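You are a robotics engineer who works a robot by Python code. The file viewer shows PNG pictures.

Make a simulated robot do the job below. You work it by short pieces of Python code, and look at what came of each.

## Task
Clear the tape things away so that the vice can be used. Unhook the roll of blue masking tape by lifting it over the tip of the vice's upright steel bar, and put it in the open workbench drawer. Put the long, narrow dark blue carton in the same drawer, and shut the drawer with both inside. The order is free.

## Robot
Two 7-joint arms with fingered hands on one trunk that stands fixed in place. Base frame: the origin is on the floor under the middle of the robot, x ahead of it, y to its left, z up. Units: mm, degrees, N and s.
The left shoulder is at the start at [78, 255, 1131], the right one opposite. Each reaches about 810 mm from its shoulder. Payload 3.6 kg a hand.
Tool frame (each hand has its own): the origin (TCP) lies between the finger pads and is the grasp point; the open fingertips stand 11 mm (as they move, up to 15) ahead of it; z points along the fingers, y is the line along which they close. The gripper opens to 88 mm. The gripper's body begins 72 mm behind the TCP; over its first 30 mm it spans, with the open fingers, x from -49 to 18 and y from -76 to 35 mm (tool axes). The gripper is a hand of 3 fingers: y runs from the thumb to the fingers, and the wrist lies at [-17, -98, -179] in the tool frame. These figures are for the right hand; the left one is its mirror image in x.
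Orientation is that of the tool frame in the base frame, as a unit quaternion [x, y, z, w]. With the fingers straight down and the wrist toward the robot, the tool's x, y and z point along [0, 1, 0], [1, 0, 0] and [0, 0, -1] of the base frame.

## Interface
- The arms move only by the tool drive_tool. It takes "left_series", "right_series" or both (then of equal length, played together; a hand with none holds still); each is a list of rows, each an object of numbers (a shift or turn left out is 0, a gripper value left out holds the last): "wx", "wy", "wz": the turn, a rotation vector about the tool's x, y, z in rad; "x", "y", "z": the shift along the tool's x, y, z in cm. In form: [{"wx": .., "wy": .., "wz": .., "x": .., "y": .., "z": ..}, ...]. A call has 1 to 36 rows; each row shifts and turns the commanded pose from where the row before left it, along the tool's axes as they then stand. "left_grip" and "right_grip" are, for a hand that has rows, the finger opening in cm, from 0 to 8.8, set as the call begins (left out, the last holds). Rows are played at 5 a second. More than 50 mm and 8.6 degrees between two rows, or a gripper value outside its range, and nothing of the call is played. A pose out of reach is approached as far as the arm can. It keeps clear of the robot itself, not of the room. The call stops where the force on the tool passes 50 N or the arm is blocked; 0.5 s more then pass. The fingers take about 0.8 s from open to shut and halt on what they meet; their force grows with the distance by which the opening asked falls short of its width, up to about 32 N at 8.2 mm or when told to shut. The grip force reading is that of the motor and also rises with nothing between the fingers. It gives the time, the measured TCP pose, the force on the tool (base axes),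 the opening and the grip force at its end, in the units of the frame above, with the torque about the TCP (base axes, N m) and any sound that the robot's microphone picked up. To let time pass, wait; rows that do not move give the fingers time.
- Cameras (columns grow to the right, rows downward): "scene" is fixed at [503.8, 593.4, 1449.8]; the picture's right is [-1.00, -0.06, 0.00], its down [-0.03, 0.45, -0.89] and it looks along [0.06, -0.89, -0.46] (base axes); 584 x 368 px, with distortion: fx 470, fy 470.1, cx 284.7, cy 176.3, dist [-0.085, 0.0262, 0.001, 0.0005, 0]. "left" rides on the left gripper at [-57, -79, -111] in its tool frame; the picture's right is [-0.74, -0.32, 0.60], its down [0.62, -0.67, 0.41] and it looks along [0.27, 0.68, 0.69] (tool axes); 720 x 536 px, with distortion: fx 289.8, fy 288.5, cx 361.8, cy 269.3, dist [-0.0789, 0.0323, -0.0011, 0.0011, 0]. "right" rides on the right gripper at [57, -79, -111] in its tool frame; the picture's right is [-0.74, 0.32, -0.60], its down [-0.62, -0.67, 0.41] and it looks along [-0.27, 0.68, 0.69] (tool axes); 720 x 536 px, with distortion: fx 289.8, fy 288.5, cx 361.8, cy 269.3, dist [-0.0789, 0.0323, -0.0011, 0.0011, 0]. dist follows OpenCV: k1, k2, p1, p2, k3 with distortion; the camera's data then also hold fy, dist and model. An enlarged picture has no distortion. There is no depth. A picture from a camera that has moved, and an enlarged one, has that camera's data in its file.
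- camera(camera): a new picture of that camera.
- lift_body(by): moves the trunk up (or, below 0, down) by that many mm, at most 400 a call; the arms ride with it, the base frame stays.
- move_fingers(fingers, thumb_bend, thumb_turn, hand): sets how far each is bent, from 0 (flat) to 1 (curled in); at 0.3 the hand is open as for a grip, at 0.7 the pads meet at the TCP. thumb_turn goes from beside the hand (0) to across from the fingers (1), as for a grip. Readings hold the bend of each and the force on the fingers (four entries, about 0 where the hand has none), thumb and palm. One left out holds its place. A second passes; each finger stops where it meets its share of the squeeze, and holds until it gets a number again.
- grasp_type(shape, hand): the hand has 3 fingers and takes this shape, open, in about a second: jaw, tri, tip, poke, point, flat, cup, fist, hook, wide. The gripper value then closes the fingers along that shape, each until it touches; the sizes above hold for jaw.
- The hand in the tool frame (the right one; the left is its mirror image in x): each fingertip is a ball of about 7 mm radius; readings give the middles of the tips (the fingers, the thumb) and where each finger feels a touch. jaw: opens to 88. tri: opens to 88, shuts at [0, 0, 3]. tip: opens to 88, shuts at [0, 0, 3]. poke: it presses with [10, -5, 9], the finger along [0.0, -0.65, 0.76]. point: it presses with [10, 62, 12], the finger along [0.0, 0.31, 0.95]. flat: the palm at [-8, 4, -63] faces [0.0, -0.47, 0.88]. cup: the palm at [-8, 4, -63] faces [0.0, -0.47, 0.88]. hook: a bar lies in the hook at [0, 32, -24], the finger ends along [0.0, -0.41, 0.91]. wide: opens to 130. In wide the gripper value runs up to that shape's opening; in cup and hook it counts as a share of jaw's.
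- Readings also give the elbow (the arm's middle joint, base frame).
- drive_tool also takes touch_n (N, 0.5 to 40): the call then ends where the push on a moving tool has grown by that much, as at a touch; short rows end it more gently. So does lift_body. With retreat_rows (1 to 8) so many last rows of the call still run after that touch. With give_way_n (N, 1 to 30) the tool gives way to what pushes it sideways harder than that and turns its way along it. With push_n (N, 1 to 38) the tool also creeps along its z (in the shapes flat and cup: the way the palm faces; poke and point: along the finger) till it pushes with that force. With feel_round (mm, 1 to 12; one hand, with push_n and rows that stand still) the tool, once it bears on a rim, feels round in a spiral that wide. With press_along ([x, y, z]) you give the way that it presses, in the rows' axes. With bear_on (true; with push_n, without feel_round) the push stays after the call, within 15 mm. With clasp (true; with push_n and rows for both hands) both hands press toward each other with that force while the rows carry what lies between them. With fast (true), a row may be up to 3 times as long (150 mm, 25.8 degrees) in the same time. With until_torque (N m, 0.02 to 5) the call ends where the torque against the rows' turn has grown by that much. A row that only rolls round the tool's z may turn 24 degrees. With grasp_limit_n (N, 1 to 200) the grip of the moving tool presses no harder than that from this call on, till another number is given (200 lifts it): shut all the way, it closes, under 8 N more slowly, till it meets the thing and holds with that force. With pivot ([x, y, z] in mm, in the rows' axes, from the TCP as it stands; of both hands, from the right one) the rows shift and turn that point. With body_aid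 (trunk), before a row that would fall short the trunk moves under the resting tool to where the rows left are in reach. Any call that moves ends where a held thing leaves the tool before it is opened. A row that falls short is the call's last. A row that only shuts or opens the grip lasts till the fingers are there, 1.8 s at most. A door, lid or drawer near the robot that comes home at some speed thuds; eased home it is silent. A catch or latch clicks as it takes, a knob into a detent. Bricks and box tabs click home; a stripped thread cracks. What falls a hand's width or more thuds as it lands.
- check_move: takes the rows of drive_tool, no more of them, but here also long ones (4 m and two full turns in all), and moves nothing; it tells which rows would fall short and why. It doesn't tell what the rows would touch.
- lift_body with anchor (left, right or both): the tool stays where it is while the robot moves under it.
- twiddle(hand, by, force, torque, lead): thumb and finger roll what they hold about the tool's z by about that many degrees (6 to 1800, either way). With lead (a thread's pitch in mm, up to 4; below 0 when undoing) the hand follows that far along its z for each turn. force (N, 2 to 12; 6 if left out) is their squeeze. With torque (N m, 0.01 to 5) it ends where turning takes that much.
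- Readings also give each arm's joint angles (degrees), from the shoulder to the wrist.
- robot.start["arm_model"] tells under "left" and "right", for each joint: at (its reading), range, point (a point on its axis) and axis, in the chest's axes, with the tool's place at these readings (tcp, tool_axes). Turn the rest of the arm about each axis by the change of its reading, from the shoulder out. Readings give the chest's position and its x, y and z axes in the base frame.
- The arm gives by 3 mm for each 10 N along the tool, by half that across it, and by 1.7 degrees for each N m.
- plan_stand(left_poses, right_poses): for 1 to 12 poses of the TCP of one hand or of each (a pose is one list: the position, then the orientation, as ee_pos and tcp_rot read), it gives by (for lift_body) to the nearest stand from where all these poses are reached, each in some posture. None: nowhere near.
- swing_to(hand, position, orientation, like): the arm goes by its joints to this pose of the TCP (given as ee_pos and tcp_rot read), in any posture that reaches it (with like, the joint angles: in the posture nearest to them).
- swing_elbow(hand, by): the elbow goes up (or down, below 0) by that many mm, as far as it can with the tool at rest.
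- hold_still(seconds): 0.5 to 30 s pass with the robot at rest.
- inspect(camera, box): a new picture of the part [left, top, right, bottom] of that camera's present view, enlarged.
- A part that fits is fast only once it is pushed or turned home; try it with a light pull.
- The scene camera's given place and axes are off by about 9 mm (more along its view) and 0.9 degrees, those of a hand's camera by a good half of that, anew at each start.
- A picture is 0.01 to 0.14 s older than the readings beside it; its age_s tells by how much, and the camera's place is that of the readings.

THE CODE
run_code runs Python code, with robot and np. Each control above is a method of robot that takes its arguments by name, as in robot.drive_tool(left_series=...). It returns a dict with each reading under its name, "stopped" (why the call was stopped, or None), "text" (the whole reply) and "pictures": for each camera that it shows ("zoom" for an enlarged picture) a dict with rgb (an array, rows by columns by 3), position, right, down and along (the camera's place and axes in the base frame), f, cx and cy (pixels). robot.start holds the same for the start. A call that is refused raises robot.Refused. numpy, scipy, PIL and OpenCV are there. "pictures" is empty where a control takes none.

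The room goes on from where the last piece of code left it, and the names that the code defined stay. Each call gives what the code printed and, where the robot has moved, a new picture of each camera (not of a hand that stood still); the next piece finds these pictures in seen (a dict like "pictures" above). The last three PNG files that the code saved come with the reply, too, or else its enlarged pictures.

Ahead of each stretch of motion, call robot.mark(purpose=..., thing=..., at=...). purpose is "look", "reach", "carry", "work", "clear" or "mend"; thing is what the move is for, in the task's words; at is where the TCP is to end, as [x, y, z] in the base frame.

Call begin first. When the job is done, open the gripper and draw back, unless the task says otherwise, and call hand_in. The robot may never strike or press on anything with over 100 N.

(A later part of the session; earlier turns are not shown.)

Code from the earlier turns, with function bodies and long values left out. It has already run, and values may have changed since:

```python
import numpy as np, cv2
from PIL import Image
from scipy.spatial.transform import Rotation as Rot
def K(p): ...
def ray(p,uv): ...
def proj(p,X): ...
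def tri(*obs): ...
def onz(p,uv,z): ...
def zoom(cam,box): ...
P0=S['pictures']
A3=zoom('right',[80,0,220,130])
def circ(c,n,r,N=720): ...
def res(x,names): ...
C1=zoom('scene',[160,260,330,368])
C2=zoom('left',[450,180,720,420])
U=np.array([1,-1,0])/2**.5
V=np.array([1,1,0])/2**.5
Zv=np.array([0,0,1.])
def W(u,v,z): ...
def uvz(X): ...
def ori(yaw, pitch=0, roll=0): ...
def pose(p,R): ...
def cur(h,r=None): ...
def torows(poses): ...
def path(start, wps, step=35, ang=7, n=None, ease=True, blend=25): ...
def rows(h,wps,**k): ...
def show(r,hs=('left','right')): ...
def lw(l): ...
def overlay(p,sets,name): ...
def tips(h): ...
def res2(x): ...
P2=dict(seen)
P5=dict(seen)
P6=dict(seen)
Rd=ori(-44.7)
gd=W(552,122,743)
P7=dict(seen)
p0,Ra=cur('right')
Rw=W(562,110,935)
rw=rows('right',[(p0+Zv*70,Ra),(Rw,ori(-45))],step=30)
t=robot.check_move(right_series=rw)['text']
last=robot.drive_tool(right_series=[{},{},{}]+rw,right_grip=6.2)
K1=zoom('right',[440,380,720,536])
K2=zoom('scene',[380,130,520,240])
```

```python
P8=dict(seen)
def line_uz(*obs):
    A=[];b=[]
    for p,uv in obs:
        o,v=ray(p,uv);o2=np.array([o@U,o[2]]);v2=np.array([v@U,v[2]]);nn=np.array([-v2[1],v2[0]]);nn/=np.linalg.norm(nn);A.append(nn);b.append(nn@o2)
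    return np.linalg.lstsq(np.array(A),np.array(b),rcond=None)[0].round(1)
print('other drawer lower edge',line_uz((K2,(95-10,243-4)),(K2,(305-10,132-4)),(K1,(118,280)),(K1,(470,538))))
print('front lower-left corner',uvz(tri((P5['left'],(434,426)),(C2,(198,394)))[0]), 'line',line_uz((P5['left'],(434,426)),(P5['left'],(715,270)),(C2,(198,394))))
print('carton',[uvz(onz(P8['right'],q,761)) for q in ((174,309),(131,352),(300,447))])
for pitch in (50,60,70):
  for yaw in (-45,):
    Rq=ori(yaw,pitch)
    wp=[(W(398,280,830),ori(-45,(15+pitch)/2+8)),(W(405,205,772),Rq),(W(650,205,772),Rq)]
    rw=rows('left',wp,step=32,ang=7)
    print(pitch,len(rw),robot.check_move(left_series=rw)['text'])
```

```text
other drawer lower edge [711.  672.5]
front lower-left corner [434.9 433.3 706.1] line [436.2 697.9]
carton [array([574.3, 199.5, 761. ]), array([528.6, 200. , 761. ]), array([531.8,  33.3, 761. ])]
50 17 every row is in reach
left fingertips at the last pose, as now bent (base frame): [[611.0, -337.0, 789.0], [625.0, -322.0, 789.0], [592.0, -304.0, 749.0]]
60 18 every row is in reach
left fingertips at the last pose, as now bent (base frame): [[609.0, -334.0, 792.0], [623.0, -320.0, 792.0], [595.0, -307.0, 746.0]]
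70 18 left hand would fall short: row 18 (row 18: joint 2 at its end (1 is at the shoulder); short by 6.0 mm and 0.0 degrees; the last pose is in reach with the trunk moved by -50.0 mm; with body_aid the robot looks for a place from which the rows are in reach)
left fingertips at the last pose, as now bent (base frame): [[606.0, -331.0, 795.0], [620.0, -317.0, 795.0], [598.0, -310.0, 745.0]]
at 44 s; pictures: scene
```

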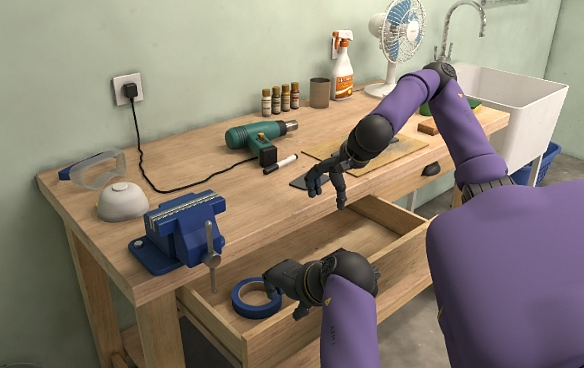

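```python
print('other handle',uvz(tri((K2,(228-10,135-4)),(P7['right'],(608,493)))[0]))
Rq=ori(-45,60)
pq=W(410,205,762)
rw=rows('left',[(W(395,285,835),ori(-45,44)),(pq,Rq)],step=32,ang=7,blend=40)
print(len(rw),robot.check_move(left_series=rw+torows([(pq,Rq),(W(660,205,762),Rq)]))['text'])
robot.mark(purpose='reach',thing='workbench drawer',at=list(map(float,W(425,205,762))))
last=robot.drive_tool(left_series=rw,left_grip=0.4)
show(last);print(uvz(last['left_elbow']),[uvz(t) for t in tips('left')])
```

```text
other handle [ 681.2 -532.9  755.8]
10 left hand would fall short: row 11 (row 11: joint 2 at its end (1 is at the shoulder); short by 8.0 mm and 0.0 degrees; the last pose is in reach with the trunk moved by -50.0 mm; with body_aid the robot looks for a place from which the rows are in reach)
left fingertips at the last pose, as now bent (base frame): [[615.0, -341.0, 782.0], [630.0, -327.0, 782.0], [602.0, -314.0, 736.0]]
stopped None clock 46.6
left uvz [410.3 202.5 761.2] xyz [ 433.3 -146.9  761.2] yaw -44.9 z [ 0.613 -0.615 -0.496] F [-0.5, 0.6, -0.7] T [-0.04, -0.03, 0.01] w 5.8 ff 0.0 [0.1, 0.0, 0.0, 0.1, 0.0, 0.0] q [61.6, 12.5, -95.7, 117.8, -51.5, -58.9, 85.5] elb [350.0, 292.4, 751.3]
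right uvz [563.2 109.5 935.7] xyz [ 475.7 -320.8  935.7] yaw -45.0 z [-0.001  0.002 -1.   ] F [0.7, -0.5, 0.5] T [0.02, 0.02, 0.02] w 63.0 ff 0.1 [0.0, 0.0, 0.0, 0.0, 0.1, 0.1] q [-0.8, 126.1, 40.7, 134.4, 90.3, -88.6, 108.4] elb [223.1, -497.8, 1160.5]
[ 40.7 454.2 751.3] [array([417.1, 192.5, 767.2]), array([416.9, 212.2, 766.9]), array([407.4, 202.4, 751.4])]
at 47 s; pictures: scene, left
```

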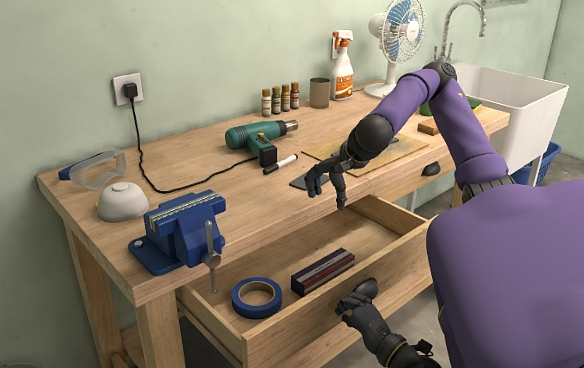

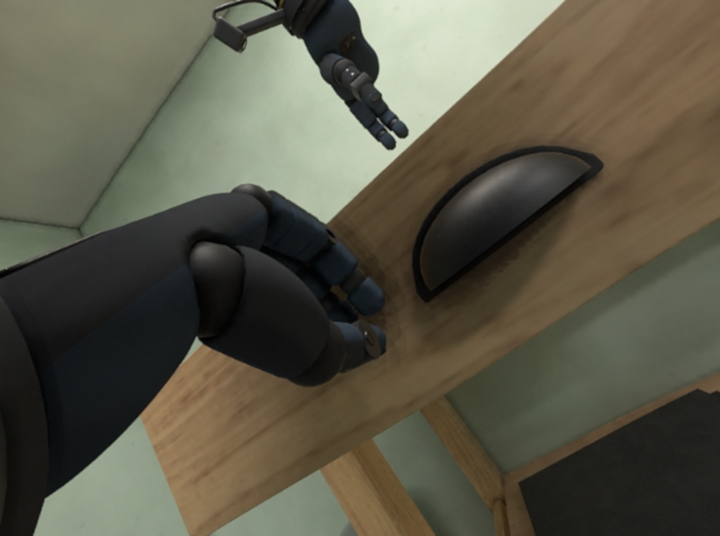

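```python
P9=dict(seen)
print('foot',[uvz(onz(P5['left'],q,0)) for q in ((510,427),(528,417))])
def lineuv(*obs):
    A=[];b=[]
    for p,uv in obs:
        o,v=ray(p,uv);o2=uvz(o)[:2];v2=np.array([v@U,v@V]);nn=np.array([-v2[1],v2[0]]);nn/=np.linalg.norm(nn);A.append(nn);b.append(nn@o2)
    return np.linalg.lstsq(np.array(A),np.array(b),rcond=None)[0].round(1)
print('leg inner front edge',lineuv((C1,(57-7,105-3)),(C1,(90-7,365-3)),(P9['left'],(352,455)),(P9['left'],(405,533))))
M1=zoom('left',[280,380,540,536]);M2=zoom('scene',[110,250,250,368])
for uu,pit,vv,yaw in ((650,60,203,-45),(670,60,203,-45),(670,60,203,-50),(670,60,203,-55),(670,55,203,-45),(690,60,203,-55)):
    rw=rows('left',[(W(uu,vv,762),ori(yaw,pit))],step=20)
    print(uu,pit,vv,yaw,robot.check_move(left_series=rw)['text'].split('\n')[0])
```

```text
foot [array([664.5, 504.3,   0. ]), array([665.4, 442.8,   0. ])]
leg inner front edge [675.1 444.4]
650 60 203 -45 every row is in reach
670 60 203 -45 left hand would fall short: row 14, 15 (row 14: joint 2 at its end (1 is at the shoulder); short by 11.0 mm and 0.0 degrees; the last pose is in reach with the trunk moved by -50.0 mm; with body_aid the robot looks for a place from which the rows are in reach)
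670 60 203 -50 left hand would fall short: row 14, 15 (row 14: joint 2 at its end (1 is at the shoulder); short by 6.0 mm and 0.0 degrees; the last pose is in reach with the trunk moved by -50.0 mm; with body_aid the robot looks for a place from which the rows are in reach)
670 60 203 -55 left hand would fall short: row 14, 15 (row 14: joint 2 at its end (1 is at the shoulder); short by 4.0 mm and 0.0 degrees; the last pose is in reach with the trunk moved by -100.0 mm; with body_aid the robot looks for a place from which the rows are in reach)
670 55 203 -45 left hand would fall short: row 14, 15 (row 14: joint 2 at its end (1 is at the shoulder); short by 9.0 mm and 0.0 degrees; the last pose is in reach with the trunk moved by -50.0 mm; with body_aid the robot looks for a place from which the rows are in reach)
690 60 203 -55 left hand would fall short: row 14, 15, 16 (row 14: joint 2 at its end (1 is at the shoulder); short by 9.0 mm and 0.0 degrees; the last pose is in reach with the trunk moved by -100.0 mm; with body_aid the robot looks for a place from which the rows are in reach)
at 47 s; pictures: scene, 091_zoom.png, 092_zoom.png
```

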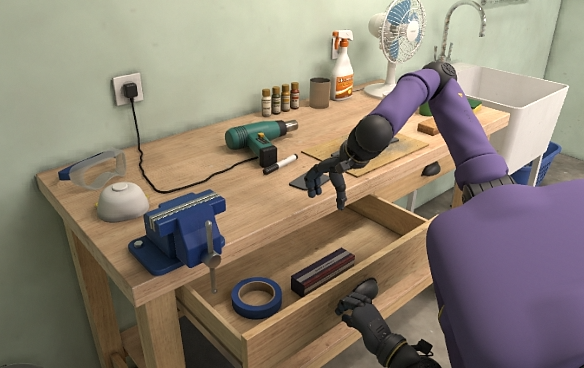

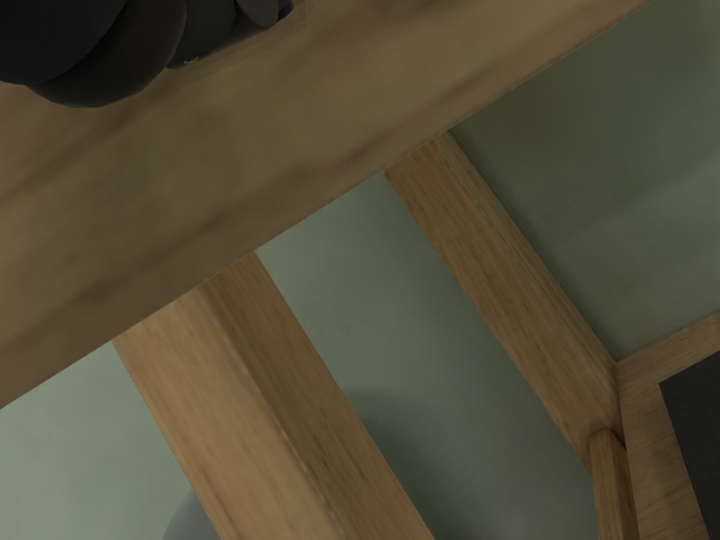

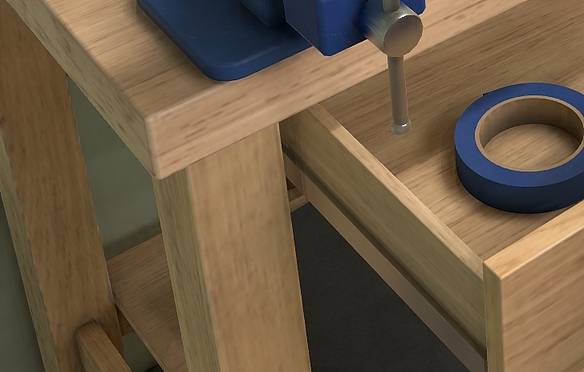

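```python
print('bar bottom',uvz(tri((A3,(450,500)),(P6['right'],(258,111)),(P2['left'],(447,324)))[0]))
robot.mark(purpose='work',thing='workbench drawer',at=list(map(float,W(640,203,762))))
st=[5,5,5,7,10,13]+[15]*8+[13,10,7,5]
us=410.3+np.cumsum(st)
print(us[-1])
ps=[cur('left')]+[(W(u,203,762),Rq) for u in us]
last=robot.drive_tool(left_series=torows(ps))
show(last,['left']);print(last['text'])
```

```text
bar bottom [555.2 418.9 842.2]
610.3
stopped None clock 50.6
left uvz [606.8 202.5 761. ] xyz [ 572.3 -285.9  761. ] yaw -45.6 z [ 0.611 -0.611 -0.503] F [-7.6, 5.8, 0.5] T [-0.01, -0.03, 0.0] w 6.0 ff 0.1 [3.9, 5.4, 0.0, 0.0, 0.1, 0.1] q [70.8, -13.8, -87.1, 68.1, -52.9, -37.9, 103.3] elb [377.2, 151.3, 803.2]
clock: 50.6
left_ee_pos: [572.3, -285.9, 761.0]
left_tcp_rot: [0.802, 0.33, 0.192, 0.46]
left_wrist_force: [-7.6, 5.8, 0.5]
left_torque: [-0.01, -0.03, 0.0]
left_gripper_width: 6.0
left_finger_force: 0.1
left_shape: jaw
left_bend: [0.68, 0.67, 1.0]
left_finger forces: [3.9, 5.4, 0.0, 0.0, 0.1, 0.1]
left_fingertips: [[-10.0, 8.6, 3.0], [9.7, 8.2, 2.9], [-0.1, -9.9, 2.4]]
left_touch: [[-8.4, 10.1, 12.0], [9.9, 10.2, 12.0], -]
left_joint angles: [70.8, -13.8, -87.1, 68.1, -52.9, -37.9, 103.3]
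left_elbow: [377.2, 151.3, 803.2]
right_ee_pos: [475.4, -320.6, 935.8]
right_tcp_rot: [0.924, 0.383, 0.0, -0.001]
right_wrist_force: [-0.3, 0.9, -1.3]
right_torque: [0.01, -0.03, 0.01]
right_gripper_width: 63.0
right_finger_force: 0.1
right_shape: jaw
right_bend: [0.42, 0.41, 0.99]
right_finger forces: [0.1, 0.1, 0.0, 0.0, 0.0, 0.1]
right_fingertips: [[10.6, 37.9, 3.8], [-9.8, 38.6, 4.0], [0.5, -38.5, 2.9]]
right_joint angles: [-0.9, 126.1, 40.7, 134.4, 90.2, -88.6, 108.5]
right_elbow: [221.0, -497.9, 1158.0]
left joints allow a turn about the tool's z of: [120.0, -30.0]
trunk travel left (down, up): [-126.0, 631.0]
chest position: [122.7, -0.3, 983.2]
chest axes: [[0.9499, 0.0003, -0.3126], [0.0, 1.0, 0.0008], [0.3126, -0.0008, 0.9499]]
at 51 s; pictures: scene, left
```

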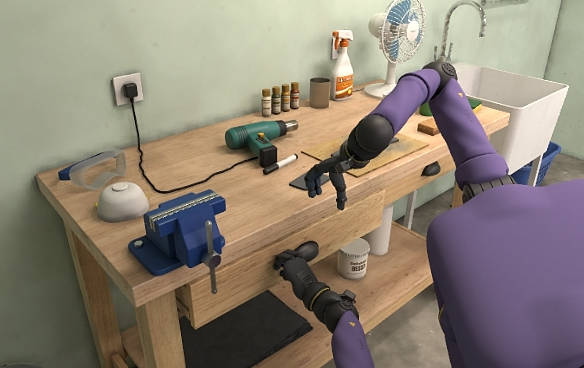

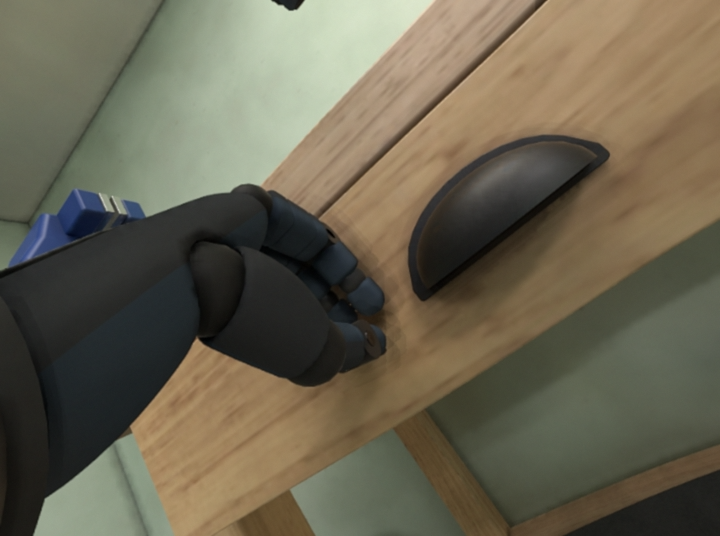

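```python
rw=rows('left',[(W(660,203,762),ori(-48,60))],step=4,ease=False)
print(robot.check_move(left_series=rw)['text'])
last=robot.drive_tool(left_series=rw,touch_n=10)
show(last,['left']);print(last['text'])
N1=zoom('scene',[150,150,450,340])
```

```text
left hand would fall short: row 13, 14 (row 13: joint 2 at its end (1 is at the shoulder); short by 4.0 mm and 0.0 degrees; the last pose is in reach with the trunk moved by -50.0 mm; with body_aid the robot looks for a place from which the rows are in reach)
left fingertips at the last pose, as now bent (base frame): [[612.0, -336.0, 768.0], [626.0, -322.0, 768.0], [612.0, -322.0, 752.0]]
stopped None clock 53.4
left uvz [653.9 203.4 761.5] xyz [ 606.2 -318.6  761.5] yaw -47.1 z [ 0.588 -0.636 -0.499] F [-8.0, 5.0, 0.8] T [-0.03, -0.03, 0.09] w 5.8 ff 0.1 [0.0, 8.8, 0.0, 0.1, 0.1, 0.0] q [75.2, -23.0, -88.1, 47.7, -64.5, -30.4, 122.3] elb [370.8, 103.2, 829.7]
clock: 53.4
left_ee_pos: [606.2, -318.6, 761.5]
left_tcp_rot: [0.806, 0.316, 0.182, 0.466]
left_wrist_force: [-8.0, 5.0, 0.8]
left_torque: [-0.03, -0.03, 0.09]
left_gripper_width: 5.8
left_finger_force: 0.1
left_shape: jaw
left_bend: [0.69, 0.67, 1.0]
left_finger forces: [0.0, 8.8, 0.0, 0.1, 0.1, 0.0]
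left_fingertips: [[-10.0, 8.6, 3.0], [9.7, 8.2, 2.9], [-0.1, -9.9, 2.4]]
left_touch: [-, [13.9, 8.6, 11.1], -]
left_joint angles: [75.2, -23.0, -88.1, 47.7, -64.5, -30.4, 122.3]
left_elbow: [370.8, 103.2, 829.7]
left hand out of reach, approached as far as the arm can: row 13 (row 13: joint 2 at its end (1 is at the shoulder); short by 5.0 mm and 0.0 degrees)
right_ee_pos: [475.4, -320.7, 935.7]
right_tcp_rot: [0.924, 0.383, 0.0, -0.001]
right_wrist_force: [0.4, -0.2, 0.2]
right_torque: [0.04, 0.0, -0.01]
right_gripper_width: 63.0
right_finger_force: 0.1
right_shape: jaw
right_bend: [0.42, 0.41, 0.99]
right_finger forces: [0.0, 0.0, 0.0, 0.0, 0.0, 0.1]
right_fingertips: [[10.6, 37.9, 3.8], [-9.8, 38.6, 4.0], [0.5, -38.5, 2.9]]
right_joint angles: [-0.8, 126.2, 40.7, 134.4, 90.3, -88.6, 108.4]
right_elbow: [221.0, -497.9, 1158.0]
left joints allow a turn about the tool's z of: [40.0, 0.0]
trunk travel left (down, up): [-126.0, 631.0]
chest position: [122.8, -0.5, 983.0]
chest axes: [[0.9498, 0.0003, -0.3129], [0.0, 1.0, 0.001], [0.3129, -0.001, 0.9498]]
at 53 s; pictures: scene, left, 104_zoom.png
```

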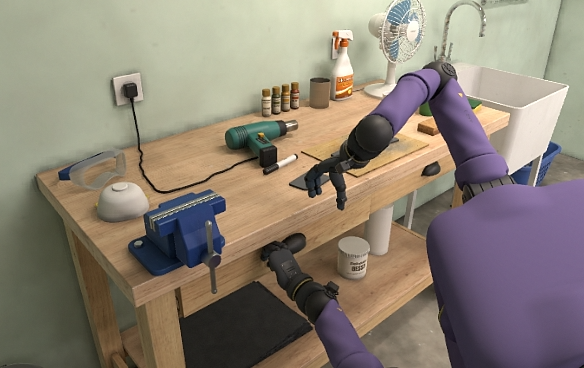

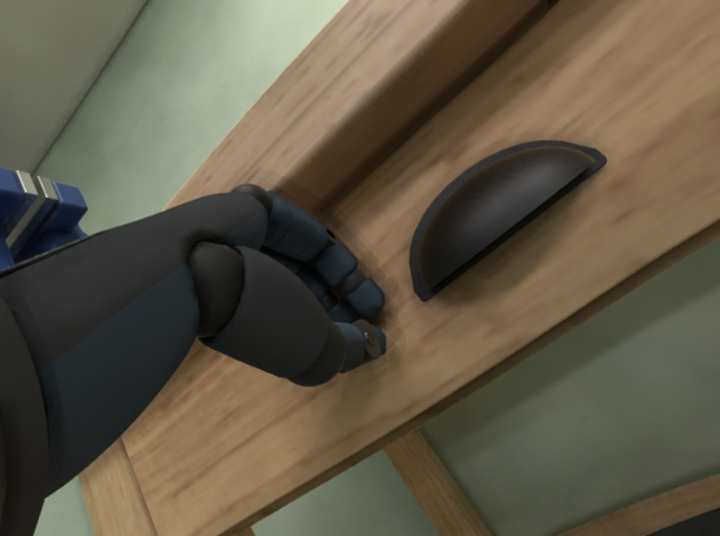

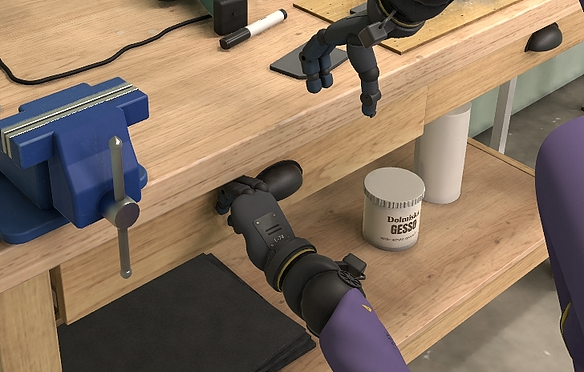

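```python
N2=zoom('scene',[335,180,415,235]);N3=zoom('scene',[150,270,230,335]);N4=zoom('left',[40,380,280,536])
p0,Ra=cur('left')
for du,dv,dz,yaw,pit in ((20,0,0,-47,60),(20,0,0,-55,60),(20,0,0,-60,60),(20,0,0,-65,65),(20,0,0,-47,66)):
    rw=rows('left',[(p0+W(du,dv,dz),ori(yaw,pit))],step=4,ang=3,ease=False)
    print(du,yaw,pit,robot.check_move(left_series=rw)['text'].split('\n')[0])
```

```text
20 -47 60 left hand would fall short: row 1, 2, 3, 4, 5 (row 1: joint 2 at its end (1 is at the shoulder); short by 4.0 mm and 0.0 degrees; the last pose is in reach with the trunk moved by -100.0 mm; with body_aid the robot looks for a place from which the rows are in reach)
20 -55 60 left hand would fall short: row 1, 2, 4, 5 (row 1: joint 2 at its end (1 is at the shoulder); short by 3.0 mm and 1.0 degrees; the last pose is in reach with the trunk moved by -100.0 mm; with body_aid the robot looks for a place from which the rows are in reach)
20 -60 60 left hand would fall short: row 2, 4, 5 (row 2: joint 2 at its end (1 is at the shoulder); short by 3.0 mm and 2.0 degrees; the last pose is in reach with the trunk moved by -100.0 mm; with body_aid the robot looks for a place from which the rows are in reach)
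20 -65 65 left hand would fall short: row 5 (row 5: joint 2 at its end (1 is at the shoulder); short by 3.0 mm and 2.0 degrees; the last pose is in reach with the trunk moved by -100.0 mm; with body_aid the robot looks for a place from which the rows are in reach)
20 -47 66 left hand would fall short: row 1, 2, 3, 4, 5 (row 1: joint 2 at its end (1 is at the shoulder); short by 4.0 mm and 1.0 degrees; the last pose is in reach with the trunk moved by -100.0 mm; with body_aid the robot looks for a place from which the rows are in reach)
at 53 s; pictures: scene, 106_zoom.png, 107_zoom.png, 108_zoom.png
```

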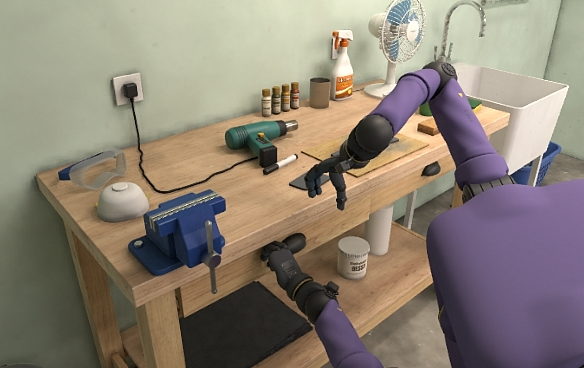

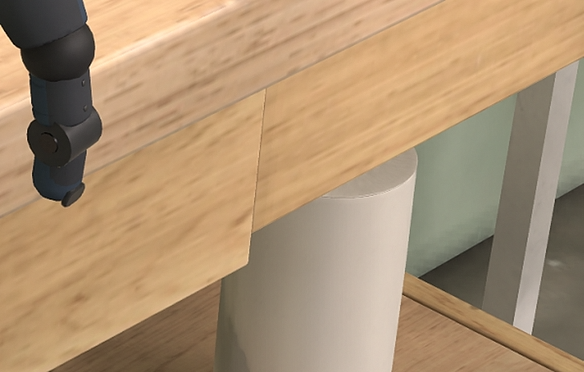

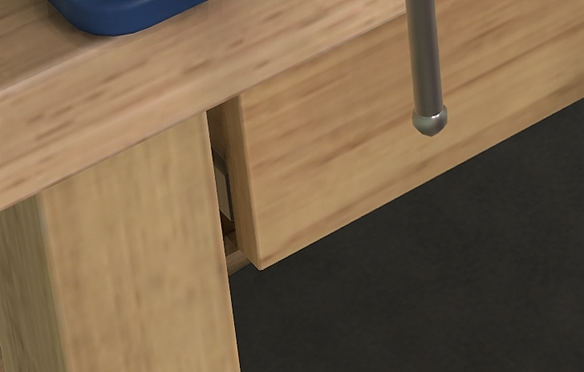

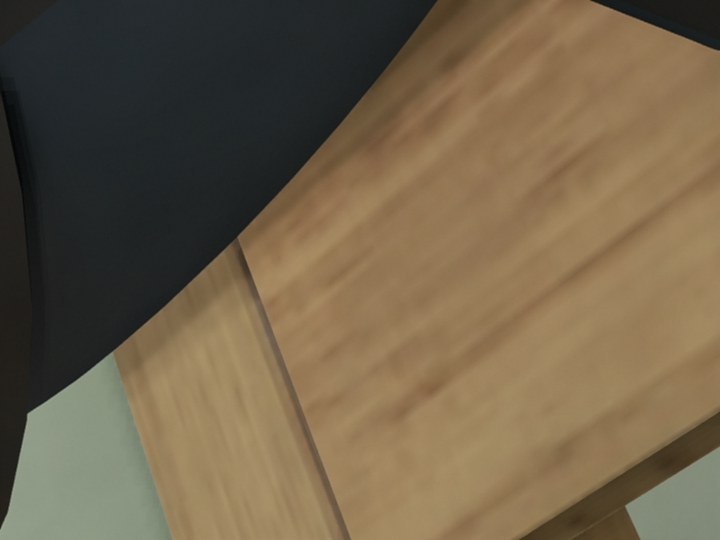

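```python
for dv,yaw,pit in ((30,-47,60),(50,-47,60),(70,-47,60),(30,-55,60),(50,-52,60),(0,-70,62),(0,-75,62)):
    Rn=ori(yaw,pit)
    wp=[(p0+W(-6,0,0),Ra),(p0+W(-6,dv,0),Rn),(p0+W(28,dv,0),Rn)]
    rw=rows('left',wp,step=6,ang=3,ease=False,blend=3)
    print(dv,yaw,pit,len(rw),robot.check_move(left_series=rw)['text'].split('\n')[0])
```

```text
30 -47 60 12 left hand would fall short: row 10, 11, 12 (row 10: joint 2 at its end (1 is at the shoulder); short by 6.0 mm and 0.0 degrees; the last pose is in reach with the trunk moved by -100.0 mm; with body_aid the robot looks for a place from which the rows are in reach)
50 -47 60 16 left hand would fall short: row 15, 16 (row 15: joint 2 at its end (1 is at the shoulder); short by 6.0 mm and 0.0 degrees; the last pose is in reach with the trunk moved by -100.0 mm; with body_aid the robot looks for a place from which the rows are in reach)
70 -47 60 19 left hand would fall short: row 19 (row 19: joint 2 at its end (1 is at the shoulder); short by 6.0 mm and 0.0 degrees; the last pose is in reach with the trunk moved by -100.0 mm; with body_aid the robot looks for a place from which the rows are in reach)
30 -55 60 12 left hand would fall short: row 10, 11, 12 (row 10: joint 2 at its end (1 is at the shoulder); short by 4.0 mm and 0.0 degrees; the last pose is in reach with the trunk moved by -100.0 mm; with body_aid the robot looks for a place from which the rows are in reach)
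50 -52 60 16 left hand would fall short: row 15, 16 (row 15: joint 2 at its end (1 is at the shoulder); short by 5.0 mm and 0.0 degrees; the last pose is in reach with the trunk moved by -100.0 mm; with body_aid the robot looks for a place from which the rows are in reach)
0 -70 62 15 left hand would fall short: row 8, 10, 11, 13, 14, 15 (row 8: joint 2, 7 at its end (1 is at the shoulder); short by 0.0 mm and 3.0 degrees; the last pose is in reach with the trunk moved by -100.0 mm; with body_aid the robot looks for a place from which the rows are in reach)
0 -75 62 17 left hand would fall short: row 8, 9, 10, 12, 13, 14, 16, 17 (row 8: joint 2, 7 at its end (1 is at the shoulder); short by 0.0 mm and 3.0 degrees; the last pose is in reach with the trunk moved by -100.0 mm; with body_aid the robot looks for a place from which the rows are in reach)
at 53 s; pictures: scene
```

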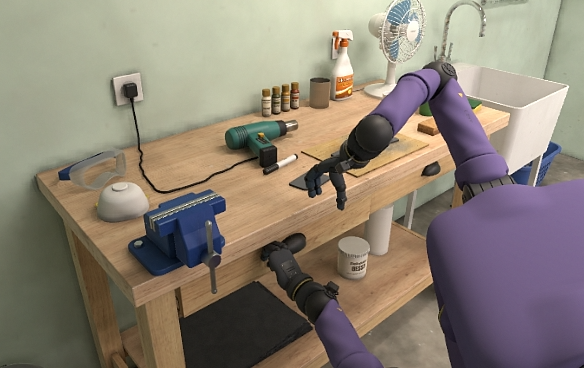

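```python
pr,Rr=cur('right')
Ry=Rot.from_euler('y',-6,degrees=True).as_matrix()
ch=np.array(last['chest position'])
print(robot.check_move(right_series=torows([(pr,Rr),(ch+Ry@(pr-ch-np.array([35,0,-100])),Ry@Rr)]))['text'])
robot.mark(purpose='work',thing='workbench drawer',at=list(map(float,W(670,203,762))))
last=robot.lift_body(by=-100,anchor='both')
show(last);print(last['chest position'],last['trunk travel left (down, up)'])
p0,Ra=cur('left')
rw=rows('left',[(p0+W(33,0,0),Ra)],step=3,ease=False)
print(robot.check_move(left_series=rw)['text'])
```

```text
every row is in reach
right fingertips at the last pose, as now bent (base frame): [[467.0, -339.0, 1067.0], [453.0, -353.0, 1065.0], [405.0, -292.0, 1061.0]]
stopped None clock 55.5
left uvz [653.8 203.5 761.8] xyz [ 606.2 -318.4  761.8] yaw -47.1 z [ 0.588 -0.636 -0.499] F [-6.4, 4.2, -2.0] T [0.0, 0.01, 0.09] w 4.5 ff 0.0 [0.0, 7.2, 0.0, 0.1, 0.1, 0.0] q [90.7, -17.7, -85.0, 74.2, -31.8, -42.1, 90.3] elb [446.8, 132.7, 755.7]
right uvz [562.6 109.2 936.1] xyz [ 475.  -320.6  936.1] yaw -44.7 z [ 0.006  0.002 -1.   ] F [-1.0, 0.5, 0.4] T [0.0, -0.01, -0.02] w 63.0 ff 0.0 [0.0, 0.0, 0.0, 0.0, 0.0, 0.0] q [19.1, 124.4, 51.0, 128.9, 105.3, -102.3, 98.9] elb [228.3, -499.9, 1067.4]
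[172.3, -0.0, 885.0] [-26.0, 731.0]
every row is in reach
left fingertips at the last pose, as now bent (base frame): [[629.0, -353.0, 768.0], [644.0, -340.0, 768.0], [630.0, -339.0, 752.0]]
at 55 s; pictures: scene
```

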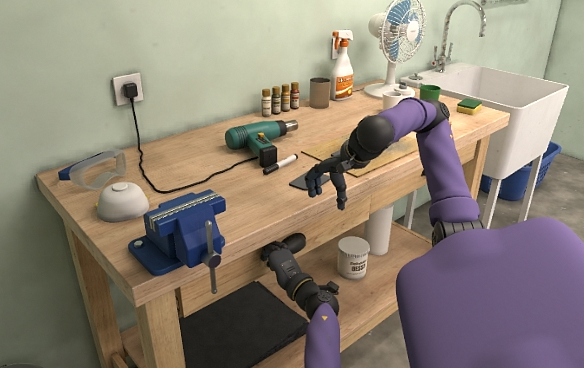

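```python
last=robot.drive_tool(left_series=rw,touch_n=12)
show(last,['left']);print(last['text'])
N2=zoom('scene',[335,180,415,235]);N3=zoom('scene',[150,270,230,335])
```

```text
stopped stopped in row 9 (left hand): the force on the tool changed by as much as was asked; the commanded pose now lies on the row's line, as far along as the tool got clock 57.8
left uvz [670.1 204.2 761.9] xyz [ 618.2 -329.4  761.9] yaw -46.9 z [ 0.589 -0.636 -0.5  ] F [-7.3, 8.9, -0.7] T [-0.04, 0.01, 0.14] w 4.7 ff 0.1 [0.0, 11.2, 0.0, 0.0, 0.0, 0.1] q [93.2, -20.3, -86.3, 68.5, -32.2, -40.5, 94.2] elb [448.5, 118.8, 766.6]
clock: 57.8
left_ee_pos: [618.2, -329.4, 761.9]
left_tcp_rot: [0.806, 0.317, 0.182, 0.466]
left_wrist_force: [-7.3, 8.9, -0.7]
left_torque: [-0.04, 0.01, 0.14]
left_gripper_width: 4.7
left_finger_force: 0.1
left_shape: jaw
left_bend: [0.69, 0.67, 1.0]
left_finger forces: [0.0, 11.2, 0.0, 0.0, 0.0, 0.1]
left_fingertips: [[-10.0, 8.6, 3.0], [9.7, 8.2, 2.9], [-0.1, -9.9, 2.4]]
left_touch: [-, [14.3, 8.4, 12.3], -]
left_joint angles: [93.2, -20.3, -86.3, 68.5, -32.2, -40.5, 94.2]
left_elbow: [448.5, 118.8, 766.6]
right_ee_pos: [475.9, -320.6, 935.6]
right_tcp_rot: [0.923, 0.384, 0.003, 0.001]
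right_wrist_force: [-0.9, -0.4, -0.6]
right_torque: [0.0, 0.0, 0.04]
right_gripper_width: 63.0
right_finger_force: 0.0
right_shape: jaw
right_bend: [0.42, 0.41, 0.99]
right_finger forces: [0.1, 0.0, 0.1, 0.0, 0.1, 0.1]
right_fingertips: [[10.6, 37.9, 3.8], [-9.8, 38.6, 4.0], [0.5, -38.5, 2.9]]
right_joint angles: [19.2, 124.4, 51.1, 128.6, 105.3, -102.4, 98.7]
right_elbow: [230.1, -496.3, 1066.7]
left joints allow a turn about the tool's z of: [90.0, -10.0]
trunk travel left (down, up): [-26.0, 731.0]
chest position: [173.1, 0.2, 882.7]
chest axes: [[0.8966, 0.0003, -0.4428], [0.0001, 1.0, 0.0007], [0.4428, -0.0007, 0.8966]]
heard: click
stopped in row 9 (left hand): the force on the tool changed by as much as was asked; the commanded pose now lies on the row's line, as far along as the tool got
at 58 s; pictures: scene, left, 128_zoom.png, 129_zoom.png
```

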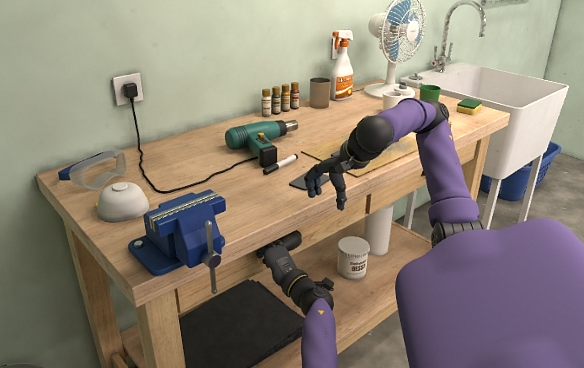

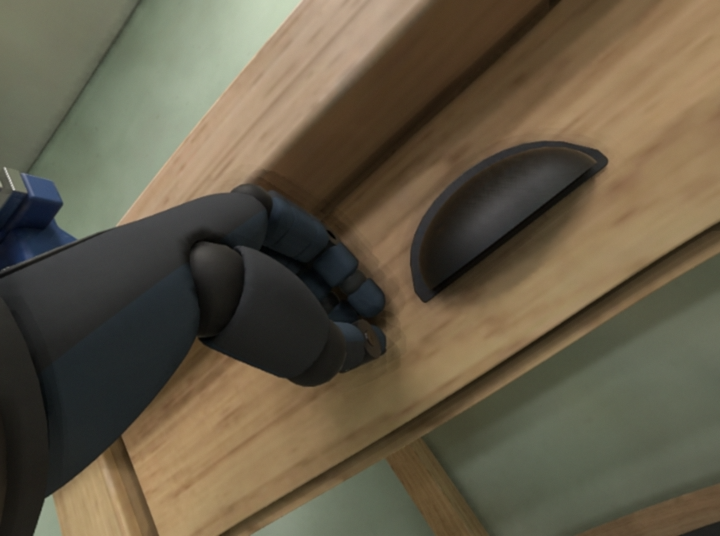

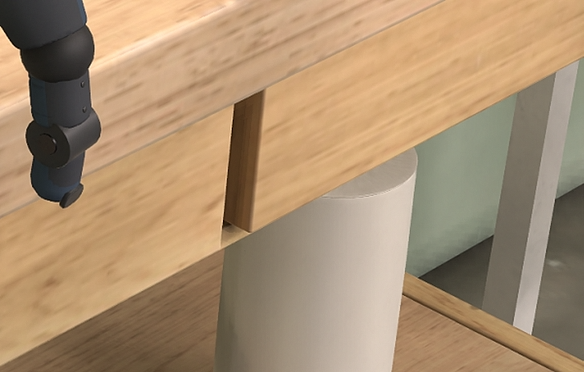

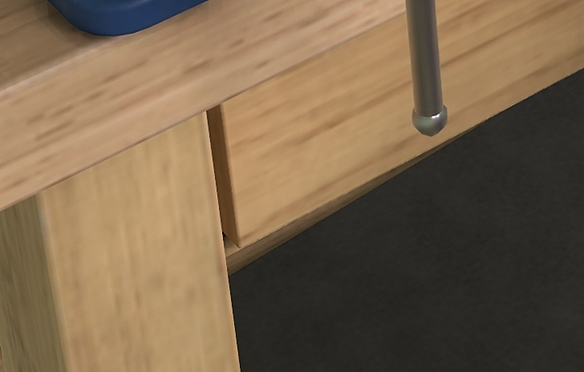

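```python
p0,Ra=cur('left')
Lend=W(520,225,775)
robot.mark(purpose='clear',thing='workbench drawer',at=list(map(float,Lend)))
last=robot.drive_tool(left_series=rows('left',[(p0+W(-70,0,0),Ra)],step=16))
show(last,['left']);print([l for l in last['text'].split('\n') if 'heard' in l])
N2=zoom('scene',[335,180,415,235]);N3=zoom('scene',[150,270,230,335])
```

```text
stopped None clock 59.5
left uvz [601.5 206.9 760.4] xyz [ 571.6 -279.   760.4] yaw -46.9 z [ 0.591 -0.636 -0.497] F [-1.3, 0.0, 1.1] T [-0.04, -0.02, 0.0] w 5.1 ff 0.2 [0.0, 0.0, 0.0, 0.1, 0.1, 0.0] q [91.0, -10.3, -88.2, 90.6, -29.1, -51.5, 87.7] elb [463.0, 170.2, 748.9]
[]
at 60 s; pictures: scene, left, 132_zoom.png, 133_zoom.png
```

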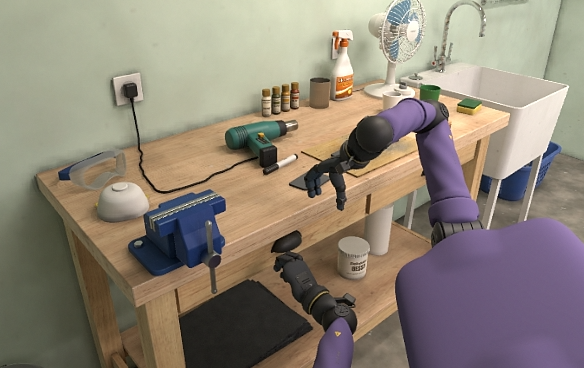

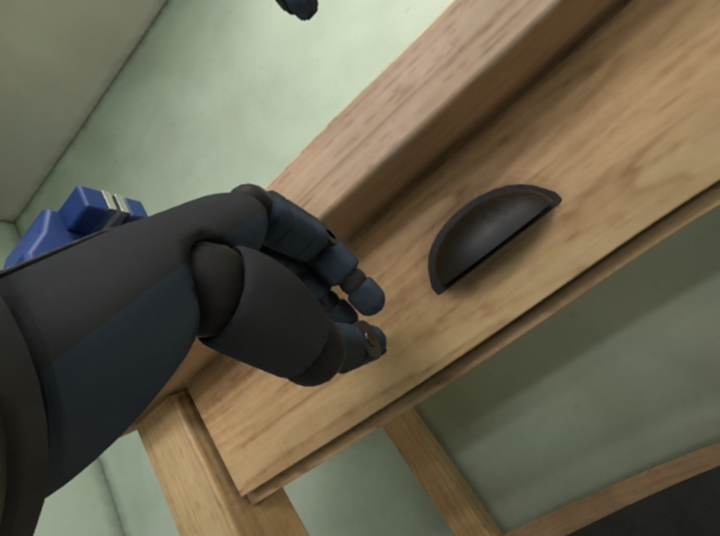

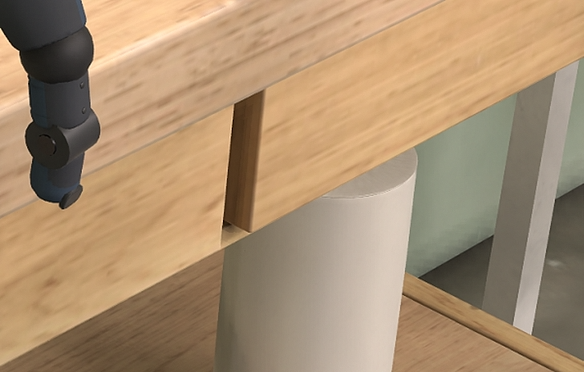

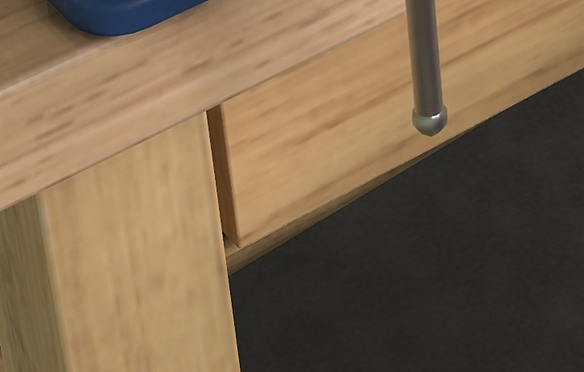

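```python
Q1=zoom('left',[170,420,330,536])
rw=rows('left',[(Lend,Ra)],step=22)
print(robot.check_move(left_series=rw)['text'])
last=robot.drive_tool(left_series=rw,left_grip=8.8)
show(last)
Q2=zoom('scene',[30,80,350,330])
a=P0['scene']['rgb'];b=robot.camera(camera='scene')['pictures']['scene']['rgb']
Image.fromarray(np.vstack([a,b]).astype(np.uint8)).save('cmp.png')
overlay(Q1,[],'o1.png');overlay(Q2,[],'o2.png')
```

```text
every row is in reach
left fingertips at the last pose, as now bent (base frame): [[525.0, -222.0, 783.0], [539.0, -209.0, 783.0], [524.0, -207.0, 767.0]]
stopped None clock 61.0
left uvz [521.1 224.6 776.8] xyz [ 527.3 -209.6  776.8] yaw -47.4 z [ 0.587 -0.637 -0.5  ] F [0.4, -0.4, -0.6] T [0.02, -0.03, -0.02] w 82.3 ff 0.1 [0.0, 0.0, 0.0, 0.0, 0.0, 0.0] q [90.9, 0.9, -89.1, 113.3, -26.1, -62.2, 82.3] elb [468.9, 229.2, 743.1]
right uvz [562.7 110.7 935.2] xyz [ 476.2 -319.6  935.2] yaw -44.8 z [ 0.006  0.002 -1.   ] F [0.0, 0.3, -0.2] T [0.05, -0.03, -0.01] w 63.0 ff 0.0 [0.0, 0.0, 0.0, 0.0, 0.1, 0.0] q [19.1, 124.4, 51.1, 128.7, 105.3, -102.3, 98.8] elb [230.2, -499.3, 1065.2]
at 61 s; pictures: scene, left, cmp.png, o1.png, o2.png
```

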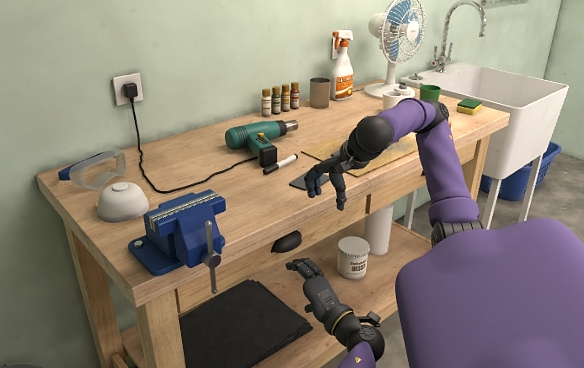

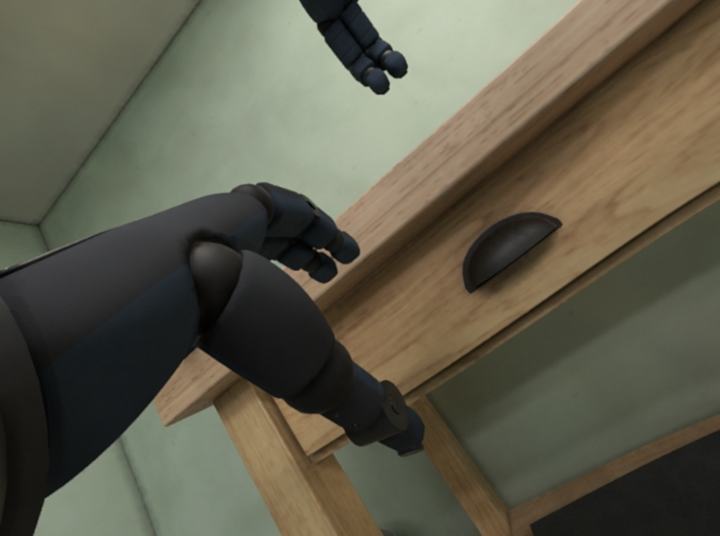

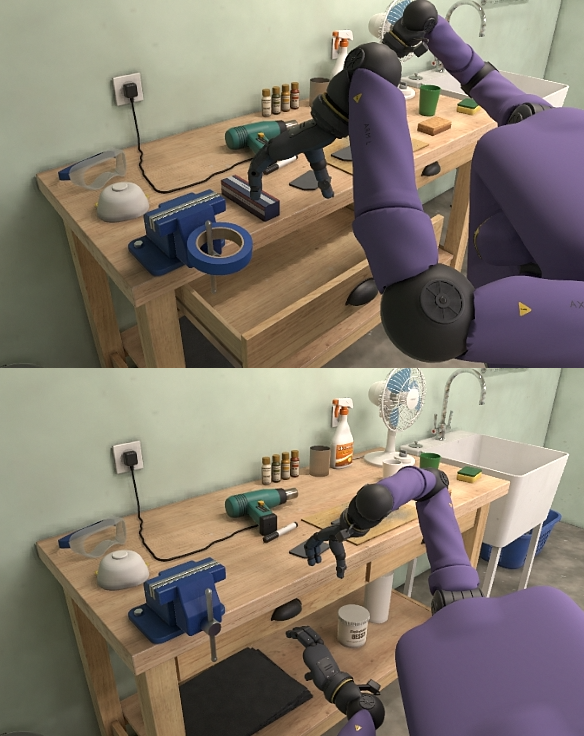

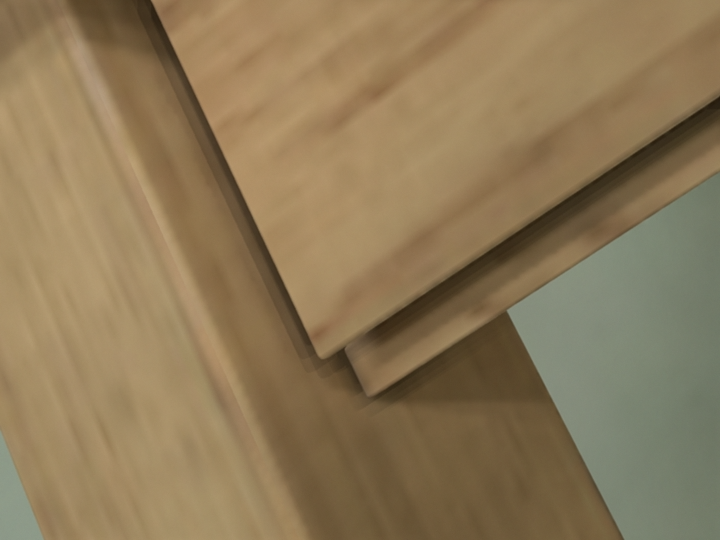

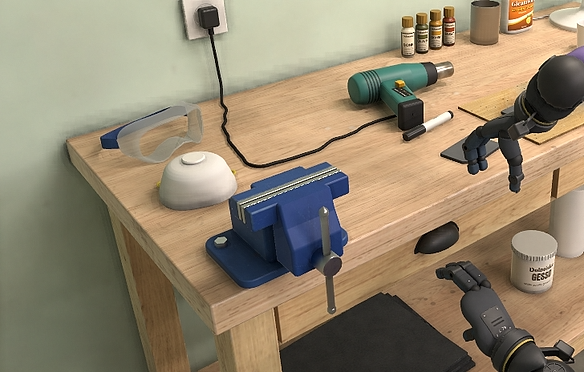

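```python
Q3=zoom('left',[270,420,370,495])
o,v=ray(Q1,(322,358))
def onv(p,uv,vv):
    o,d=ray(p,uv);return uvz(o+d*(vv-o@V)/(d@V))
print('front corner',onv(Q1,(322,358),433),'rail corner',onv(Q1,(368,396),433),onv(Q1,(368,396),438))
print('front corner at z 705',uvz(onz(Q1,(322,358),705)))
```

```text
front corner [683.8 433.  706.9] rail corner [689.3 433.  694.5] [693.3 438.  693.6]
front corner at z 705 [694.3 446.4 705. ]
at 61 s; pictures: 141_zoom.png
```

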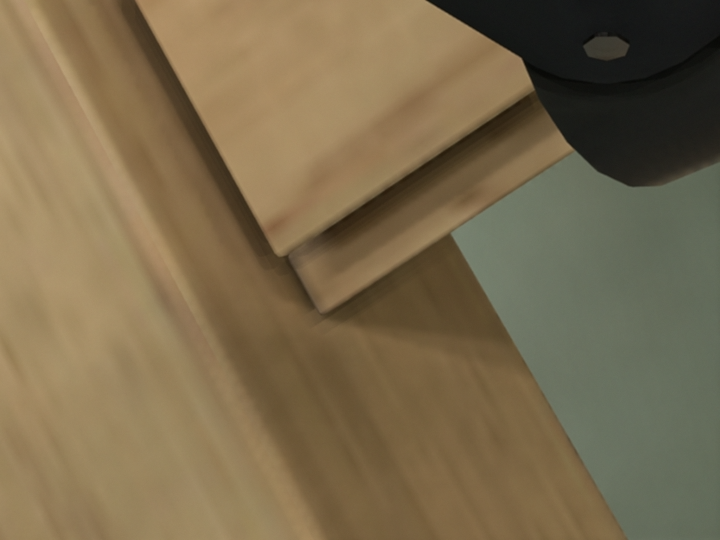

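Request:
hand_in()

```text
Handed in.
```

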